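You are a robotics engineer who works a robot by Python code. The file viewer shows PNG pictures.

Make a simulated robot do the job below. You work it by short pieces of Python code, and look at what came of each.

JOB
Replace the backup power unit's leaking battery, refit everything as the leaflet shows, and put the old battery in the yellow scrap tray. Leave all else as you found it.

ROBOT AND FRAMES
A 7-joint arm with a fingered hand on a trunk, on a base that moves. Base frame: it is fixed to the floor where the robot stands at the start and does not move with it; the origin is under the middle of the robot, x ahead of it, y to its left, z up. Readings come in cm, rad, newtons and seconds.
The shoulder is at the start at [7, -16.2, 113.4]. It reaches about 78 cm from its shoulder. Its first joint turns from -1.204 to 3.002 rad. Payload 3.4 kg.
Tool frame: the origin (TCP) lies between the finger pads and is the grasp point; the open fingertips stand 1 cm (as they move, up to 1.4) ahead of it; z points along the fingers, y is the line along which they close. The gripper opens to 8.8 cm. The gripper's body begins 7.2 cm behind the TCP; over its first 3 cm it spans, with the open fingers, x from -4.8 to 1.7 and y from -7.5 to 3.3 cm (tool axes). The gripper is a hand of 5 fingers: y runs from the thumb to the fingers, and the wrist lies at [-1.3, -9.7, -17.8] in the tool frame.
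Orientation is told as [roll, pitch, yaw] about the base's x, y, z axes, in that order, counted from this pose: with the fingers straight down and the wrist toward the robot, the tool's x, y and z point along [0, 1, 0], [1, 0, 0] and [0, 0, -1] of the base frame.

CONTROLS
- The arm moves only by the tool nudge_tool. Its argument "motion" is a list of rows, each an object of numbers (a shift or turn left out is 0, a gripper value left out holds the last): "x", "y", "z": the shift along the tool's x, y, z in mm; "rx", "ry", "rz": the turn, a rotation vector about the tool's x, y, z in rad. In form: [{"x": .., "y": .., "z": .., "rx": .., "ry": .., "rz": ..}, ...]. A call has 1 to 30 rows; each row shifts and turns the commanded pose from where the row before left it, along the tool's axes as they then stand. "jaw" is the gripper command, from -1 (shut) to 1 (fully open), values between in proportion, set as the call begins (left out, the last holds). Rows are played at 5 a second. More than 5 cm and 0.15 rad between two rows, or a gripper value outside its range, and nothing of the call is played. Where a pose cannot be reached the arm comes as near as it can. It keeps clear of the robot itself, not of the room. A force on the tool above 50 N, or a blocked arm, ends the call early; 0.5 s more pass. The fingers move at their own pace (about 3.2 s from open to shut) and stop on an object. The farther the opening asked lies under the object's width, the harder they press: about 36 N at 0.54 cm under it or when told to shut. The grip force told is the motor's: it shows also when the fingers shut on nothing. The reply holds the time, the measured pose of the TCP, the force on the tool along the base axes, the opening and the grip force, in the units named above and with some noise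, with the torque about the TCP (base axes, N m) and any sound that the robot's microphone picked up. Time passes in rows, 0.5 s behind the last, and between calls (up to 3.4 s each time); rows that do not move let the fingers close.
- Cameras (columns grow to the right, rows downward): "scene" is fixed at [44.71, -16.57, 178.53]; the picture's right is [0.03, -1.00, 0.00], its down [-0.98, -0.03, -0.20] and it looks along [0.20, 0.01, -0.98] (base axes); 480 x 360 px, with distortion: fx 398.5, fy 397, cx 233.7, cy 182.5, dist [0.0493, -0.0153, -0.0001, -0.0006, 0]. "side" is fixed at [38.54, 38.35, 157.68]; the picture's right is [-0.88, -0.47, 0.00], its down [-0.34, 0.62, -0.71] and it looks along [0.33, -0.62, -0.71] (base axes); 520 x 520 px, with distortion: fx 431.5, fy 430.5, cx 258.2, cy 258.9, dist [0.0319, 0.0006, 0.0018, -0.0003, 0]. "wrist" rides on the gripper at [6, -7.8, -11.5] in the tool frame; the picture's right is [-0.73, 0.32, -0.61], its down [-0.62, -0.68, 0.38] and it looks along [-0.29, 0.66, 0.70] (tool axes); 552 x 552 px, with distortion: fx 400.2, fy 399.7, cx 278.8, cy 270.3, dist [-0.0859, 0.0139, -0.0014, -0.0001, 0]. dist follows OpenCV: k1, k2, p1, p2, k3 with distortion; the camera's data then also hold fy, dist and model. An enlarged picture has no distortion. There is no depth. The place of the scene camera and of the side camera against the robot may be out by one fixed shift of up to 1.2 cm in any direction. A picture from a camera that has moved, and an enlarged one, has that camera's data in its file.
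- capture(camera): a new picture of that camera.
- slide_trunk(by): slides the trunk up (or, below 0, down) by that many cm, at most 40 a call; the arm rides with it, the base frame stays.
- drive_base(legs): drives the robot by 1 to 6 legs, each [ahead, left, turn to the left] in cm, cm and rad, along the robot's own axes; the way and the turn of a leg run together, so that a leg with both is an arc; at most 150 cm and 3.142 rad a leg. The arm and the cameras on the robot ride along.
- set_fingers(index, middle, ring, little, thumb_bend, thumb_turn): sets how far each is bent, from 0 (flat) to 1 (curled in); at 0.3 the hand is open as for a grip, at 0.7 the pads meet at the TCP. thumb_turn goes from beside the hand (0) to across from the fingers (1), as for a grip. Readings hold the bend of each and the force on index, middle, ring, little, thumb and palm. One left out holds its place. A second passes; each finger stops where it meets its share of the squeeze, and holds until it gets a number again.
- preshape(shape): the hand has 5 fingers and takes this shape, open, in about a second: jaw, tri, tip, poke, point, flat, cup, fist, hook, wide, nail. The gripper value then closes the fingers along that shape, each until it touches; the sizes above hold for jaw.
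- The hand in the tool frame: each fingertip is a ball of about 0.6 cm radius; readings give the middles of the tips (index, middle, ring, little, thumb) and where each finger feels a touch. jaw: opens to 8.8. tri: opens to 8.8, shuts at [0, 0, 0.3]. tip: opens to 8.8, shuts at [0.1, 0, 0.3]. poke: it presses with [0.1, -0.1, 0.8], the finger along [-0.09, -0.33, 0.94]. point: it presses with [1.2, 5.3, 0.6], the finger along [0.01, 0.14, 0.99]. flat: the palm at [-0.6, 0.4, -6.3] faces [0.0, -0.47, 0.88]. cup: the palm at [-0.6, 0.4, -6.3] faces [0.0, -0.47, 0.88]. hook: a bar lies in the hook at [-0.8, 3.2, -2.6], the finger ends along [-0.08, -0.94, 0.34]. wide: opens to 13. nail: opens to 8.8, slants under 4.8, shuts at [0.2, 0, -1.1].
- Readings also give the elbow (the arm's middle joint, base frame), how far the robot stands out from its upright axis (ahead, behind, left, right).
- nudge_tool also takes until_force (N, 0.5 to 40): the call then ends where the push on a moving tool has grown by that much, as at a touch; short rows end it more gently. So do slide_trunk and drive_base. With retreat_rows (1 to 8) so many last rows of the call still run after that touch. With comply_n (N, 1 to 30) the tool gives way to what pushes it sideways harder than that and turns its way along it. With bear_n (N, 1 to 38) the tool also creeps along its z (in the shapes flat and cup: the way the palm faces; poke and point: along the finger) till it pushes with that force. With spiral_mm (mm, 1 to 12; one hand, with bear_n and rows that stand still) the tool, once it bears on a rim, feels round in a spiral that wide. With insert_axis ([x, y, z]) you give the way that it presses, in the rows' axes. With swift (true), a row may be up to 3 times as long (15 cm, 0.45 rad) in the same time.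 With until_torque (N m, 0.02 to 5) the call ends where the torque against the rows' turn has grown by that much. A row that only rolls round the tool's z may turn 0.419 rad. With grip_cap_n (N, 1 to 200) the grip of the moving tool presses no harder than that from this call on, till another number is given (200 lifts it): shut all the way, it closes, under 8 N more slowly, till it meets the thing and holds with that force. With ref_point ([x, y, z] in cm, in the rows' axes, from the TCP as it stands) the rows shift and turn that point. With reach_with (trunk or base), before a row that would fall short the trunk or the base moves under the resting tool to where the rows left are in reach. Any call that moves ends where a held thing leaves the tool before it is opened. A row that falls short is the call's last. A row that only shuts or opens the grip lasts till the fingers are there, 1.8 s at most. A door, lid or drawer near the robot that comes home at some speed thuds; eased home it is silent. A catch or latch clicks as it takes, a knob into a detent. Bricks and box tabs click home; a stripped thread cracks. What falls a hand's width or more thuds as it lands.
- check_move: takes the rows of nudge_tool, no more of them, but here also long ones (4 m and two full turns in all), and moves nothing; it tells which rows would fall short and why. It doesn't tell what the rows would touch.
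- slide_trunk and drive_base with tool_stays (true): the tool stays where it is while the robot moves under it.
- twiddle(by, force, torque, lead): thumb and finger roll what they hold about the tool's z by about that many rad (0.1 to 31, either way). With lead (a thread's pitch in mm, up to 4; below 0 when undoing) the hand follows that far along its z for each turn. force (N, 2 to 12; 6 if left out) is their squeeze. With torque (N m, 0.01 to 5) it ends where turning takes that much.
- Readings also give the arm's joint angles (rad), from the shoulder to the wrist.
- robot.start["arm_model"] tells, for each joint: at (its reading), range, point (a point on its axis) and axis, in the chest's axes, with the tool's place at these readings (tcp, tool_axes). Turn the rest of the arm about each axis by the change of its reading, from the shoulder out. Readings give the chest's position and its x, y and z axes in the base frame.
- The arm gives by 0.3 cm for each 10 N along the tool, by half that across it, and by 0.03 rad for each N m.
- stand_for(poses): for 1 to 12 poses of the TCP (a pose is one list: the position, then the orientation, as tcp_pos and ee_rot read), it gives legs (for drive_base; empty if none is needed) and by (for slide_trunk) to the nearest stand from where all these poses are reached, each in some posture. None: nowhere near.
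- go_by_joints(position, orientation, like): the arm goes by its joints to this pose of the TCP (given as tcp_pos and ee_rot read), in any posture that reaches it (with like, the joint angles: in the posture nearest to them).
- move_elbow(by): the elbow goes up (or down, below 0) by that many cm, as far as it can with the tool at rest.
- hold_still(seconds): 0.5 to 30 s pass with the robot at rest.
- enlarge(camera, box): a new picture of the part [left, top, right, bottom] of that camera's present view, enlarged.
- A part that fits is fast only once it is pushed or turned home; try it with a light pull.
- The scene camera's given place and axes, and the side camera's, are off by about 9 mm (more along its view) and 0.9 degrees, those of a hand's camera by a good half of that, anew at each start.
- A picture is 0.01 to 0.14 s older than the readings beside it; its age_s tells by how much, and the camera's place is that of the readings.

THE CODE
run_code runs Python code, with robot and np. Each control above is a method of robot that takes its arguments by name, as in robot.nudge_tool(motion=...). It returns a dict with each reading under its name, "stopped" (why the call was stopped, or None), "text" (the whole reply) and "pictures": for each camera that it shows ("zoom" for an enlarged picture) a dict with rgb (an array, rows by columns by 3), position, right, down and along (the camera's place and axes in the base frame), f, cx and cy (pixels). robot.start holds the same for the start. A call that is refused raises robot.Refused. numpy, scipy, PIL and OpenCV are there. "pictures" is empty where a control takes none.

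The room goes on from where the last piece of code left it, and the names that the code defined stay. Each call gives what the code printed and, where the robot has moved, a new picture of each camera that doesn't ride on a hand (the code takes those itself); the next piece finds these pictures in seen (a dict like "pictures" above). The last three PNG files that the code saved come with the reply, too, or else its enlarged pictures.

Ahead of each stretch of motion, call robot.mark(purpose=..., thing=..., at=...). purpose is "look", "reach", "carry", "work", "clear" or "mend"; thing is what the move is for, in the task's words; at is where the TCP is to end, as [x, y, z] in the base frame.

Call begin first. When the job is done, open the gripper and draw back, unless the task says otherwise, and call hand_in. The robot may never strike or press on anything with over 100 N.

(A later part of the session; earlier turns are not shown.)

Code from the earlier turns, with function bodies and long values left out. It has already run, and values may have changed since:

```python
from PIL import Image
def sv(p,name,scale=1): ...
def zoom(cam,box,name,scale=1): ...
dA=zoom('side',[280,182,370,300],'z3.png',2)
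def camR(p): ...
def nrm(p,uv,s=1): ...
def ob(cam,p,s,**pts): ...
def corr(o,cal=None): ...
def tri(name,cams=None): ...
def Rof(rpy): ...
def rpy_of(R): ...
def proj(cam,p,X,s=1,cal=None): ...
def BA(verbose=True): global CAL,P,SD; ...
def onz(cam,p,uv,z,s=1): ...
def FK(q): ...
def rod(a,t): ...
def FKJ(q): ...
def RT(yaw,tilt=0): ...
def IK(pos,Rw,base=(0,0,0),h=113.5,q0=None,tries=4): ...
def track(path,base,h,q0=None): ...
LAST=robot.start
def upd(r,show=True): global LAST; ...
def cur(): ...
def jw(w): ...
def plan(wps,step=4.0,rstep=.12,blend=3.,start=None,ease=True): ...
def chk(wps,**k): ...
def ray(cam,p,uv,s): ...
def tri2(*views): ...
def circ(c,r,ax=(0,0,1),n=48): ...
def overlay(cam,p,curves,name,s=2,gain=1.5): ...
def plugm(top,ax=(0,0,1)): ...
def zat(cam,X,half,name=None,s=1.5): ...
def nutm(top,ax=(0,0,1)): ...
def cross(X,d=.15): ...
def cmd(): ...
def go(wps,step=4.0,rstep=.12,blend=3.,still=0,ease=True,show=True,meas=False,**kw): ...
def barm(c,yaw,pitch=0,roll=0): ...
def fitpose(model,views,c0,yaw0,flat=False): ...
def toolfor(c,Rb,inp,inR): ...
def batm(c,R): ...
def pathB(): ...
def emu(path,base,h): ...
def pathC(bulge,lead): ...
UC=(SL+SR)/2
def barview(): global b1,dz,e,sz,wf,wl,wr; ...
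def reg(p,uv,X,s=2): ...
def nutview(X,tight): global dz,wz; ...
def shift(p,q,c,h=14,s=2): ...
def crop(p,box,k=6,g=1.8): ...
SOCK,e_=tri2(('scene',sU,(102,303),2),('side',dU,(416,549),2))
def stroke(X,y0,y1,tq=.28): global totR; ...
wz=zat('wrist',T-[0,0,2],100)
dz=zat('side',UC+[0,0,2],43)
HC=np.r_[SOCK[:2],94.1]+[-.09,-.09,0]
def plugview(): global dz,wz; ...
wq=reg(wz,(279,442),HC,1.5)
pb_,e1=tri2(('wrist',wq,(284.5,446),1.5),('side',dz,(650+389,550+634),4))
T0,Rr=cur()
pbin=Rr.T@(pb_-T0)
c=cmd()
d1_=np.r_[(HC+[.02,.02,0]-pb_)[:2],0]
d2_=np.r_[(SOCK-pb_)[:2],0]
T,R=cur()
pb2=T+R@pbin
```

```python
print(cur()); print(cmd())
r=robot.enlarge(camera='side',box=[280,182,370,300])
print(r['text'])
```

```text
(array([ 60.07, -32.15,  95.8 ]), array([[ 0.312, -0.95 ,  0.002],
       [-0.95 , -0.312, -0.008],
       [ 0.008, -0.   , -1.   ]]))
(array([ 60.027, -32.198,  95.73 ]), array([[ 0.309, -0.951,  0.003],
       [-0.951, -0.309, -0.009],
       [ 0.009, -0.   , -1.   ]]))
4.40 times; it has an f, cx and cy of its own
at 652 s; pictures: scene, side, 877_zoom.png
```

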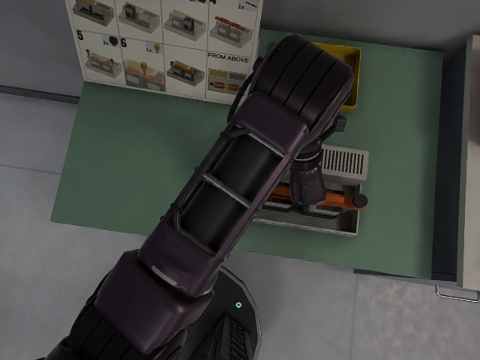

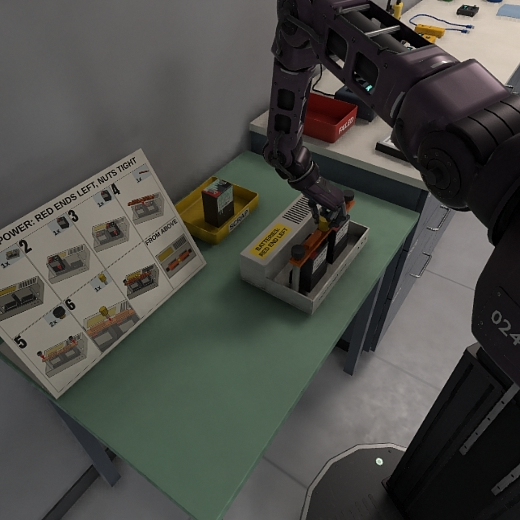

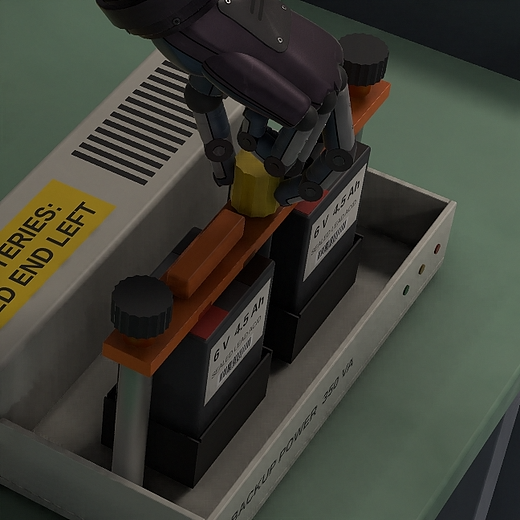

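```python
print(LAST['text'])
z0=r['pictures']['zoom']
robot.mark(purpose='work',thing='yellow plug',at=[60.05,-32.17,95.92])
r=upd(robot.nudge_tool(motion=[{'z':-0.45}]*4+[{'x':0}]*3,until_force=6))
z1=robot.enlarge(camera='side',box=[280,182,370,300])['pictures']['zoom']
print(np.asarray(z1['rgb']).shape, shift(z0,z1,(510,400),14))
```

```text
time: 652.2
tcp_pos: [60.07, -32.15, 95.8]
ee_rot: [0.008, 0.0, -2.824]
force: [-0.3, 0.2, 3.1]
wrist_torque: [0.04, -0.05, 0.08]
width: 1.42
grip_force: 27.6
shape: tri
bend: [0.64, 0.63, 1.0, 1.0, 0.61, 1.0]
finger forces: [24.6, 20.8, 0.0, 0.0, 26.1, 0.0]
fingertips: [[0.39, 1.24, 0.28], [-1.17, 1.36, 0.29], [-2.1, -0.42, -5.44], [-3.08, -0.54, -5.85], [-0.3, -1.46, 0.21]]
touch: [[0.24, 1.14, 0.35], [-0.9, 1.21, 0.31], -, -, [-0.18, -1.21, 0.18]]
joint angles: [-0.178, 1.866, -1.403, 1.677, -0.728, 0.759, -0.211]
elbow: [62.47, -23.24, 138.93]
joints allow a turn about the tool's z of: [4.014, -1.571]
trunk travel left (down, up): [-81.4, 12.6]
robot x, y, heading: [19.72, -3.05, 0.95]
stands out: [26.1, 26.1, 26.1, 62.2]
chest position: [19.76, -3.29, 132.87]
chest axes: [[0.5815, 0.8136, 0.0005], [-0.8136, 0.5815, 0.0021], [0.0014, -0.0016, 1.0]]
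heard: snap
stopped in row 16: the force on the tool changed by as much as was asked; the commanded pose now lies on the row's line, as far along as the tool got
time: 653.9 | tcp_pos: [60.22, -32.31, 95.92] | ee_rot: [0.01, 0.0, -2.824] | force: [2.2, -5.1, -0.7] | mean force: [-2.44, 3.64, -0.59] | wrist_torque: [-0.05, -0.01, 0.15] | width: 1.34 | grip_force: 27.9 | bend: [0.68, 0.62, 1.0, 1.0, 0.61, 1.0] | finger forces: [11.5, 15.3, 0.0, 0.1, 25.0, 0.0] | fingertips: [[0.72, 0.94, 0.24], [-1.09, 1.54, 0.19], [-2.1, -0.42, -5.44], [-3.08, -0.54, -5.85], [-0.2, -1.41, 0.31]] | touch: [[0.38, 0.76, 0.23], [-0.83, 1.28, 0.32], -, -, [-0.32, -1.07, 0.25]] | joint angles: [-0.18, 1.869, -1.401, 1.682, -0.731, 0.757, -0.204] | joints allow a turn about the tool's z of: [4.014, -1.571] | stopped in row 6: the force on the tool changed by as much as was asked; the commanded pose now lies on the row's line, as far along as the tool got
(520, 520, 3) (array([ 0.4, -3. ]), 0.92)
at 654 s; pictures: scene, side, 880_zoom.png
```

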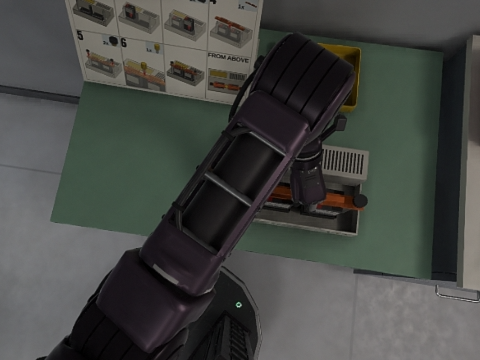

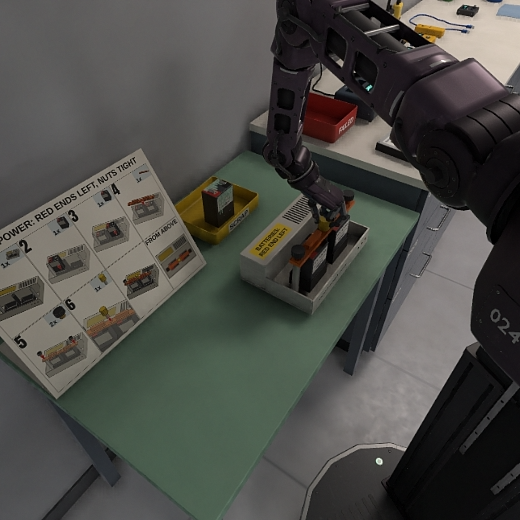

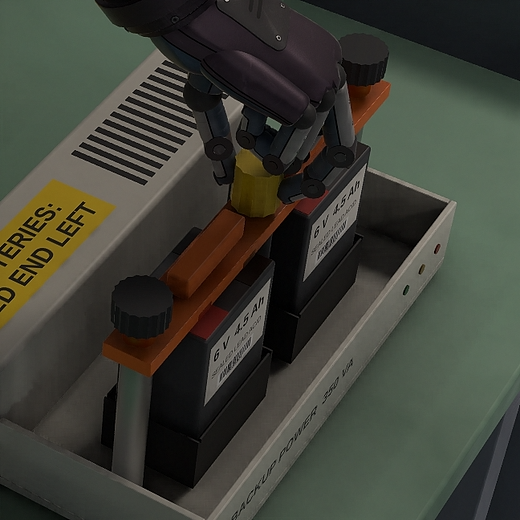

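```python
def cr(p,b=(215,130,305,230),s=6):
    im=Image.fromarray(np.clip(np.asarray(p['rgb']).astype(float)*1.8,0,255).astype('uint8')).crop(b); return im.resize((im.width*s,im.height*s),Image.BICUBIC)
ims=[cr(dA),cr(z0),cr(z1)]
W=sum(i.width for i in ims);o=Image.new('RGB',(W,ims[0].height));x=0
for i in ims:o.paste(i,(x,0));x+=i.width
o.save('z1.png')
print(shift(z0,z1,(500,424),9),shift(dA,z1,(500,424),9))
```

```text
(array([0., 0.]), 0.98) (array([2.8, 0.2]), 0.87)
at 654 s; pictures: z1.png
```

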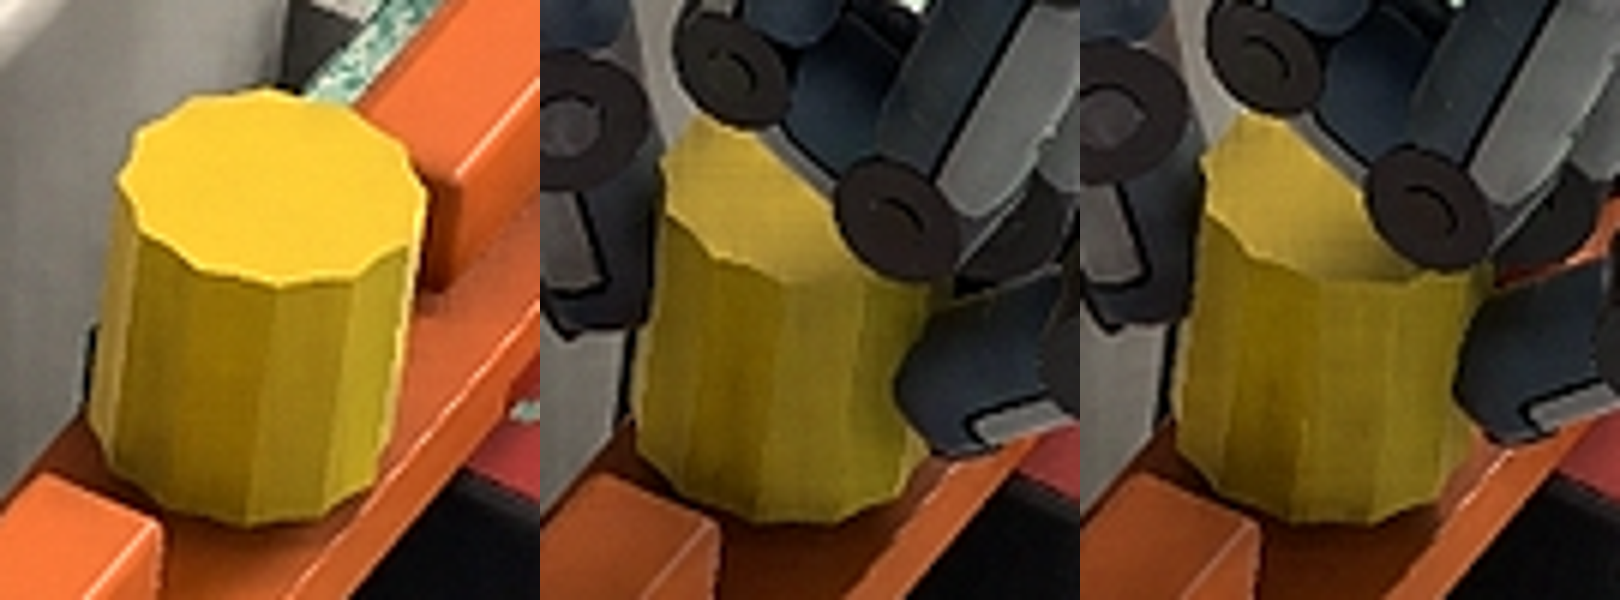

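```python
T,R=cmd()
tgt=np.array([56.,-29.,111.])
rows=plan([(T+[0,0,7],R),(tgt,R)],3.5,.12,3.,start=(T,R),ease=True)
print(len(rows),robot.check_move(motion=rows)['text'])
robot.mark(purpose='clear',thing='yellow plug',at=tgt.tolist())
r=upd(robot.nudge_tool(motion=[{'x':0}],jaw=jw(4.5)))
if r['width']>3.4 and max(r['finger forces'] if 'finger forces' in r else r['finger_forces'])<1:
    r=go([(T+[0,0,7],R),(tgt,R)],step=3.5,jaw=jw(6.5))
```

```text
7 every row is in reach
fingertips at the last pose, as now bent (base frame): [[55.3, -30.0, 110.8], [54.2, -28.5, 110.7], [55.7, -26.9, 116.5], [55.5, -25.9, 116.8], [57.3, -28.4, 110.8]]
time: 655.9 | tcp_pos: [60.15, -32.29, 96.01] | ee_rot: [0.009, -0.001, -2.822] | force: [0.4, 0.0, -0.1] | mean force: [0.08, -0.3, -0.36] | wrist_torque: [0.0, 0.02, -0.02] | width: 4.55 | grip_force: 0.0 | bend: [0.5, 0.5, 0.95, 0.97, 0.5, 1.0] | finger forces: [0.0, 0.0, 0.0, 0.1, 0.1, 0.0] | fingertips: [[0.64, 2.8, 0.28], [-0.69, 2.76, 0.22], [-2.13, -0.58, -4.77], [-3.05, -0.65, -5.31], [-0.02, -3.02, 0.2]] | joint angles: [-0.178, 1.869, -1.401, 1.681, -0.73, 0.759, -0.208] | joints allow a turn about the tool's z of: [4.014, -1.571]
time: 657.9 | tcp_pos: [55.91, -29.02, 111.19] | ee_rot: [0.01, 0.002, -2.824] | force: [0.5, 0.0, 0.4] | wrist_torque: [0.0, -0.01, 0.0] | width: 6.3 | grip_force: 0.0 | bend: [0.41, 0.41, 0.95, 0.96, 0.42, 0.99] | finger forces: [0.0, 0.0, 0.0, 0.0, 0.0, 0.1] | fingertips: [[0.7, 3.79, 0.32], [-0.67, 3.77, 0.36], [-2.13, -0.58, -4.77], [-3.14, -0.74, -5.24], [0.0, -3.97, 0.15]] | joint angles: [-0.096, 2.396, -1.489, 2.124, -0.642, 0.81, -0.307] | joints allow a turn about the tool's z of: [3.665, -0.698]
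at 658 s; pictures: scene, side
```

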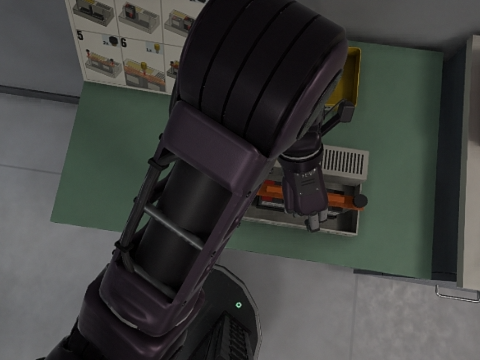

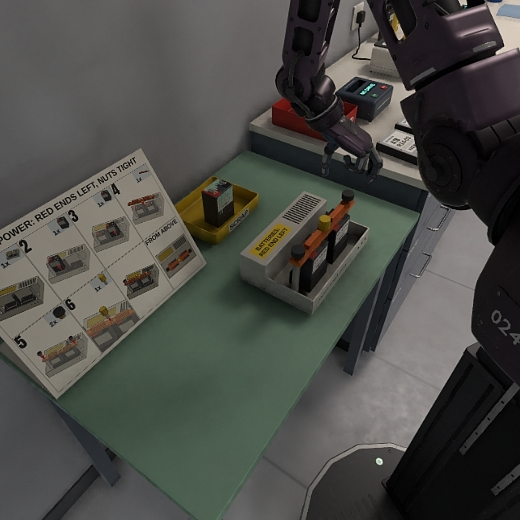

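```python
zf=robot.enlarge(camera='side',box=[280,182,370,300])['pictures']['zoom']
for n,c in (('plug',(520,350)),('left nut',(280,600)),('right nut',(730,110)),('case',(620,850)),('left batt',(470,720)),('right batt',(660,460))):
    print(n,shift(dA,zf,c,25))
def im(p,g=1.5): return Image.fromarray(np.clip(np.asarray(p['rgb']).astype(float)*g,0,255).astype('uint8'))
def side(ims,name,s=1.5):
    ims=[i.resize((int(i.width*s),int(i.height*s)),Image.BICUBIC) for i in ims]
    o=Image.new('RGB',(sum(i.width for i in ims),max(i.height for i in ims)));x=0
    for i in ims:o.paste(i,(x,0));x+=i.width
    o.save(name)
side([im(dA),im(zf)],'z1.png')
zt=robot.enlarge(camera='side',box=[170,160,270,260])['pictures']['zoom']
zl=robot.enlarge(camera='side',box=[70,200,210,340])['pictures']['zoom']
side([im(zt),im(zl)],'z2.png')
w=robot.capture(camera='wrist')['pictures']['wrist']
side([im(robot.start['pictures']['side'],1.2),im(seen['side'],1.2),im(w,1.2)],'z3.png',1.2)
```

```text
plug (array([0., 0.]), 0.94)
left nut (array([1.8, 1. ]), 0.9)
right nut (array([ 0. , -0.2]), 0.95)
case (array([0., 0.]), 0.99)
left batt (array([0. , 0.4]), 0.99)
right batt (array([-1.6,  2. ]), 0.85)
at 658 s; pictures: z1.png, z2.png, z3.png
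```

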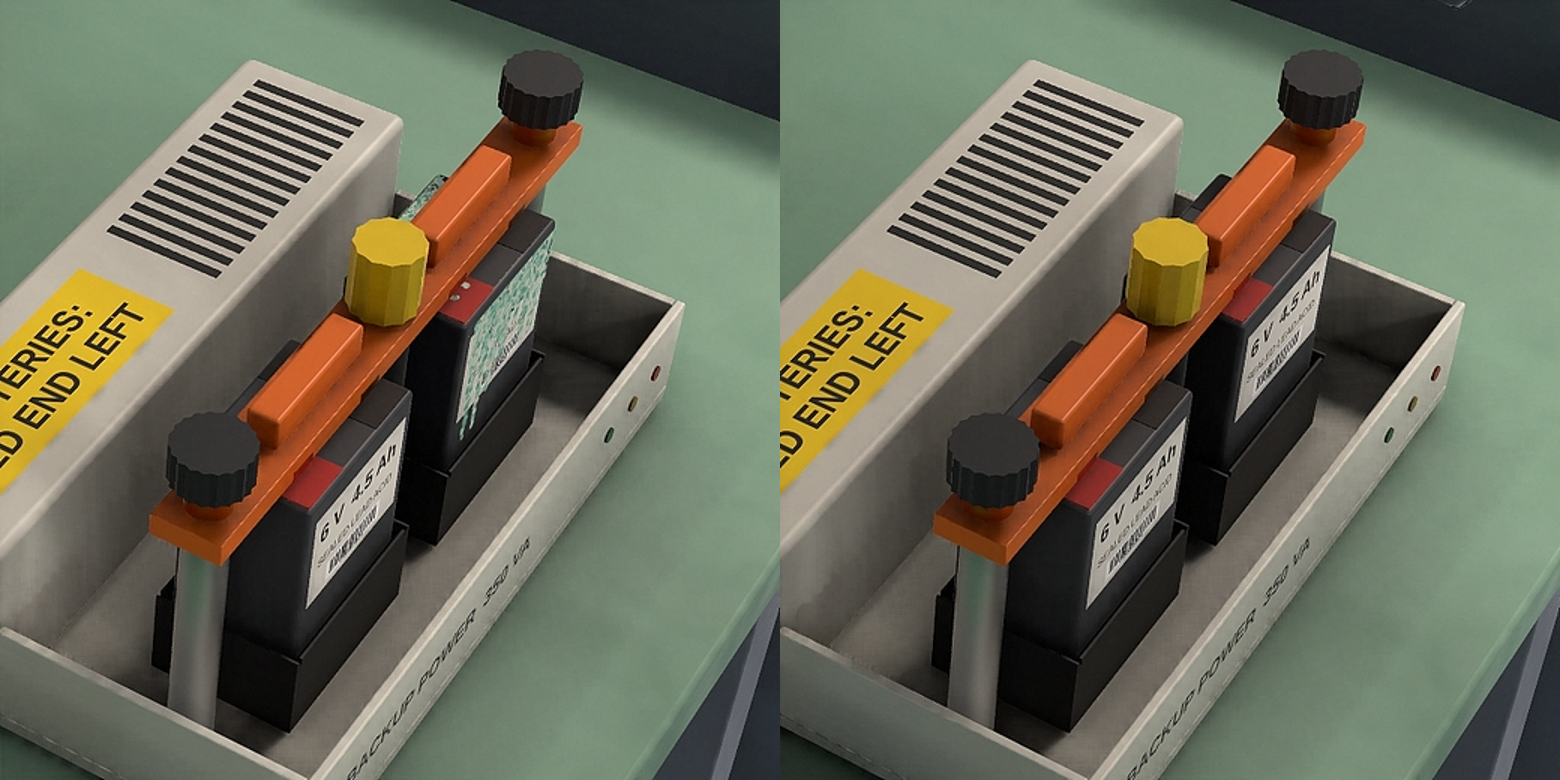

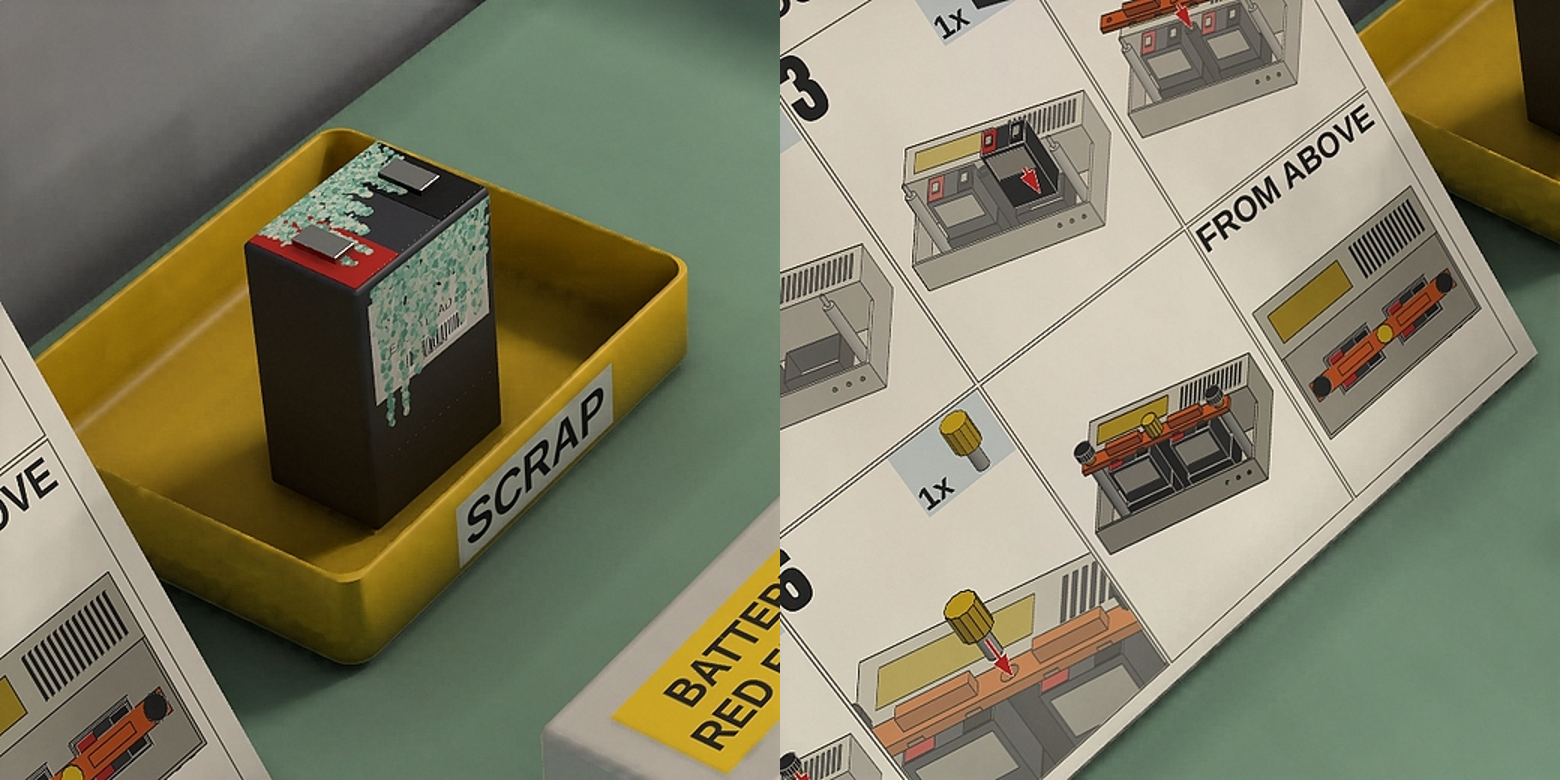

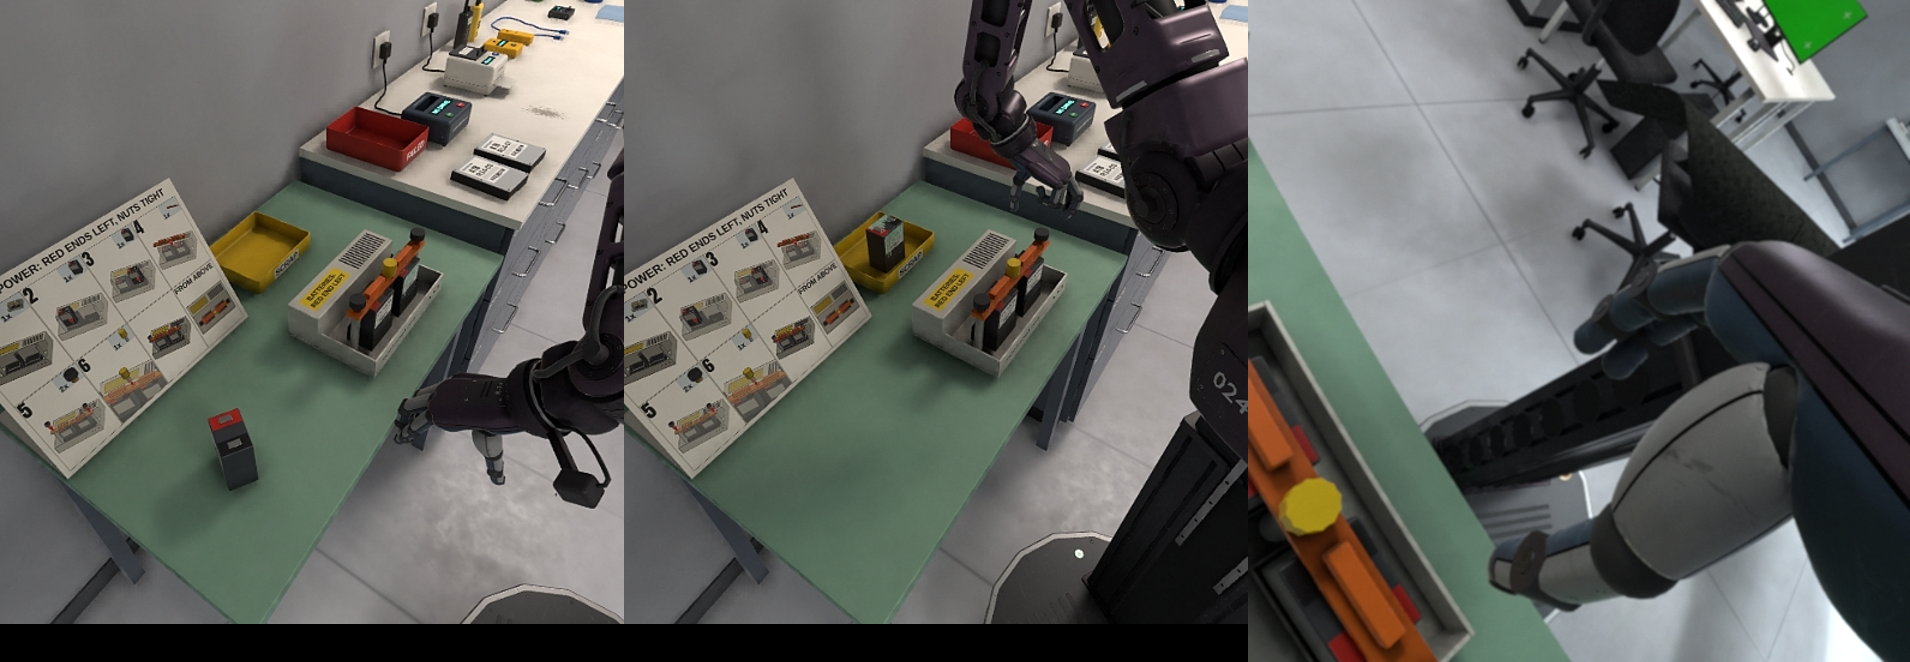

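Request:
hand_in()

```text
Handed in.
```

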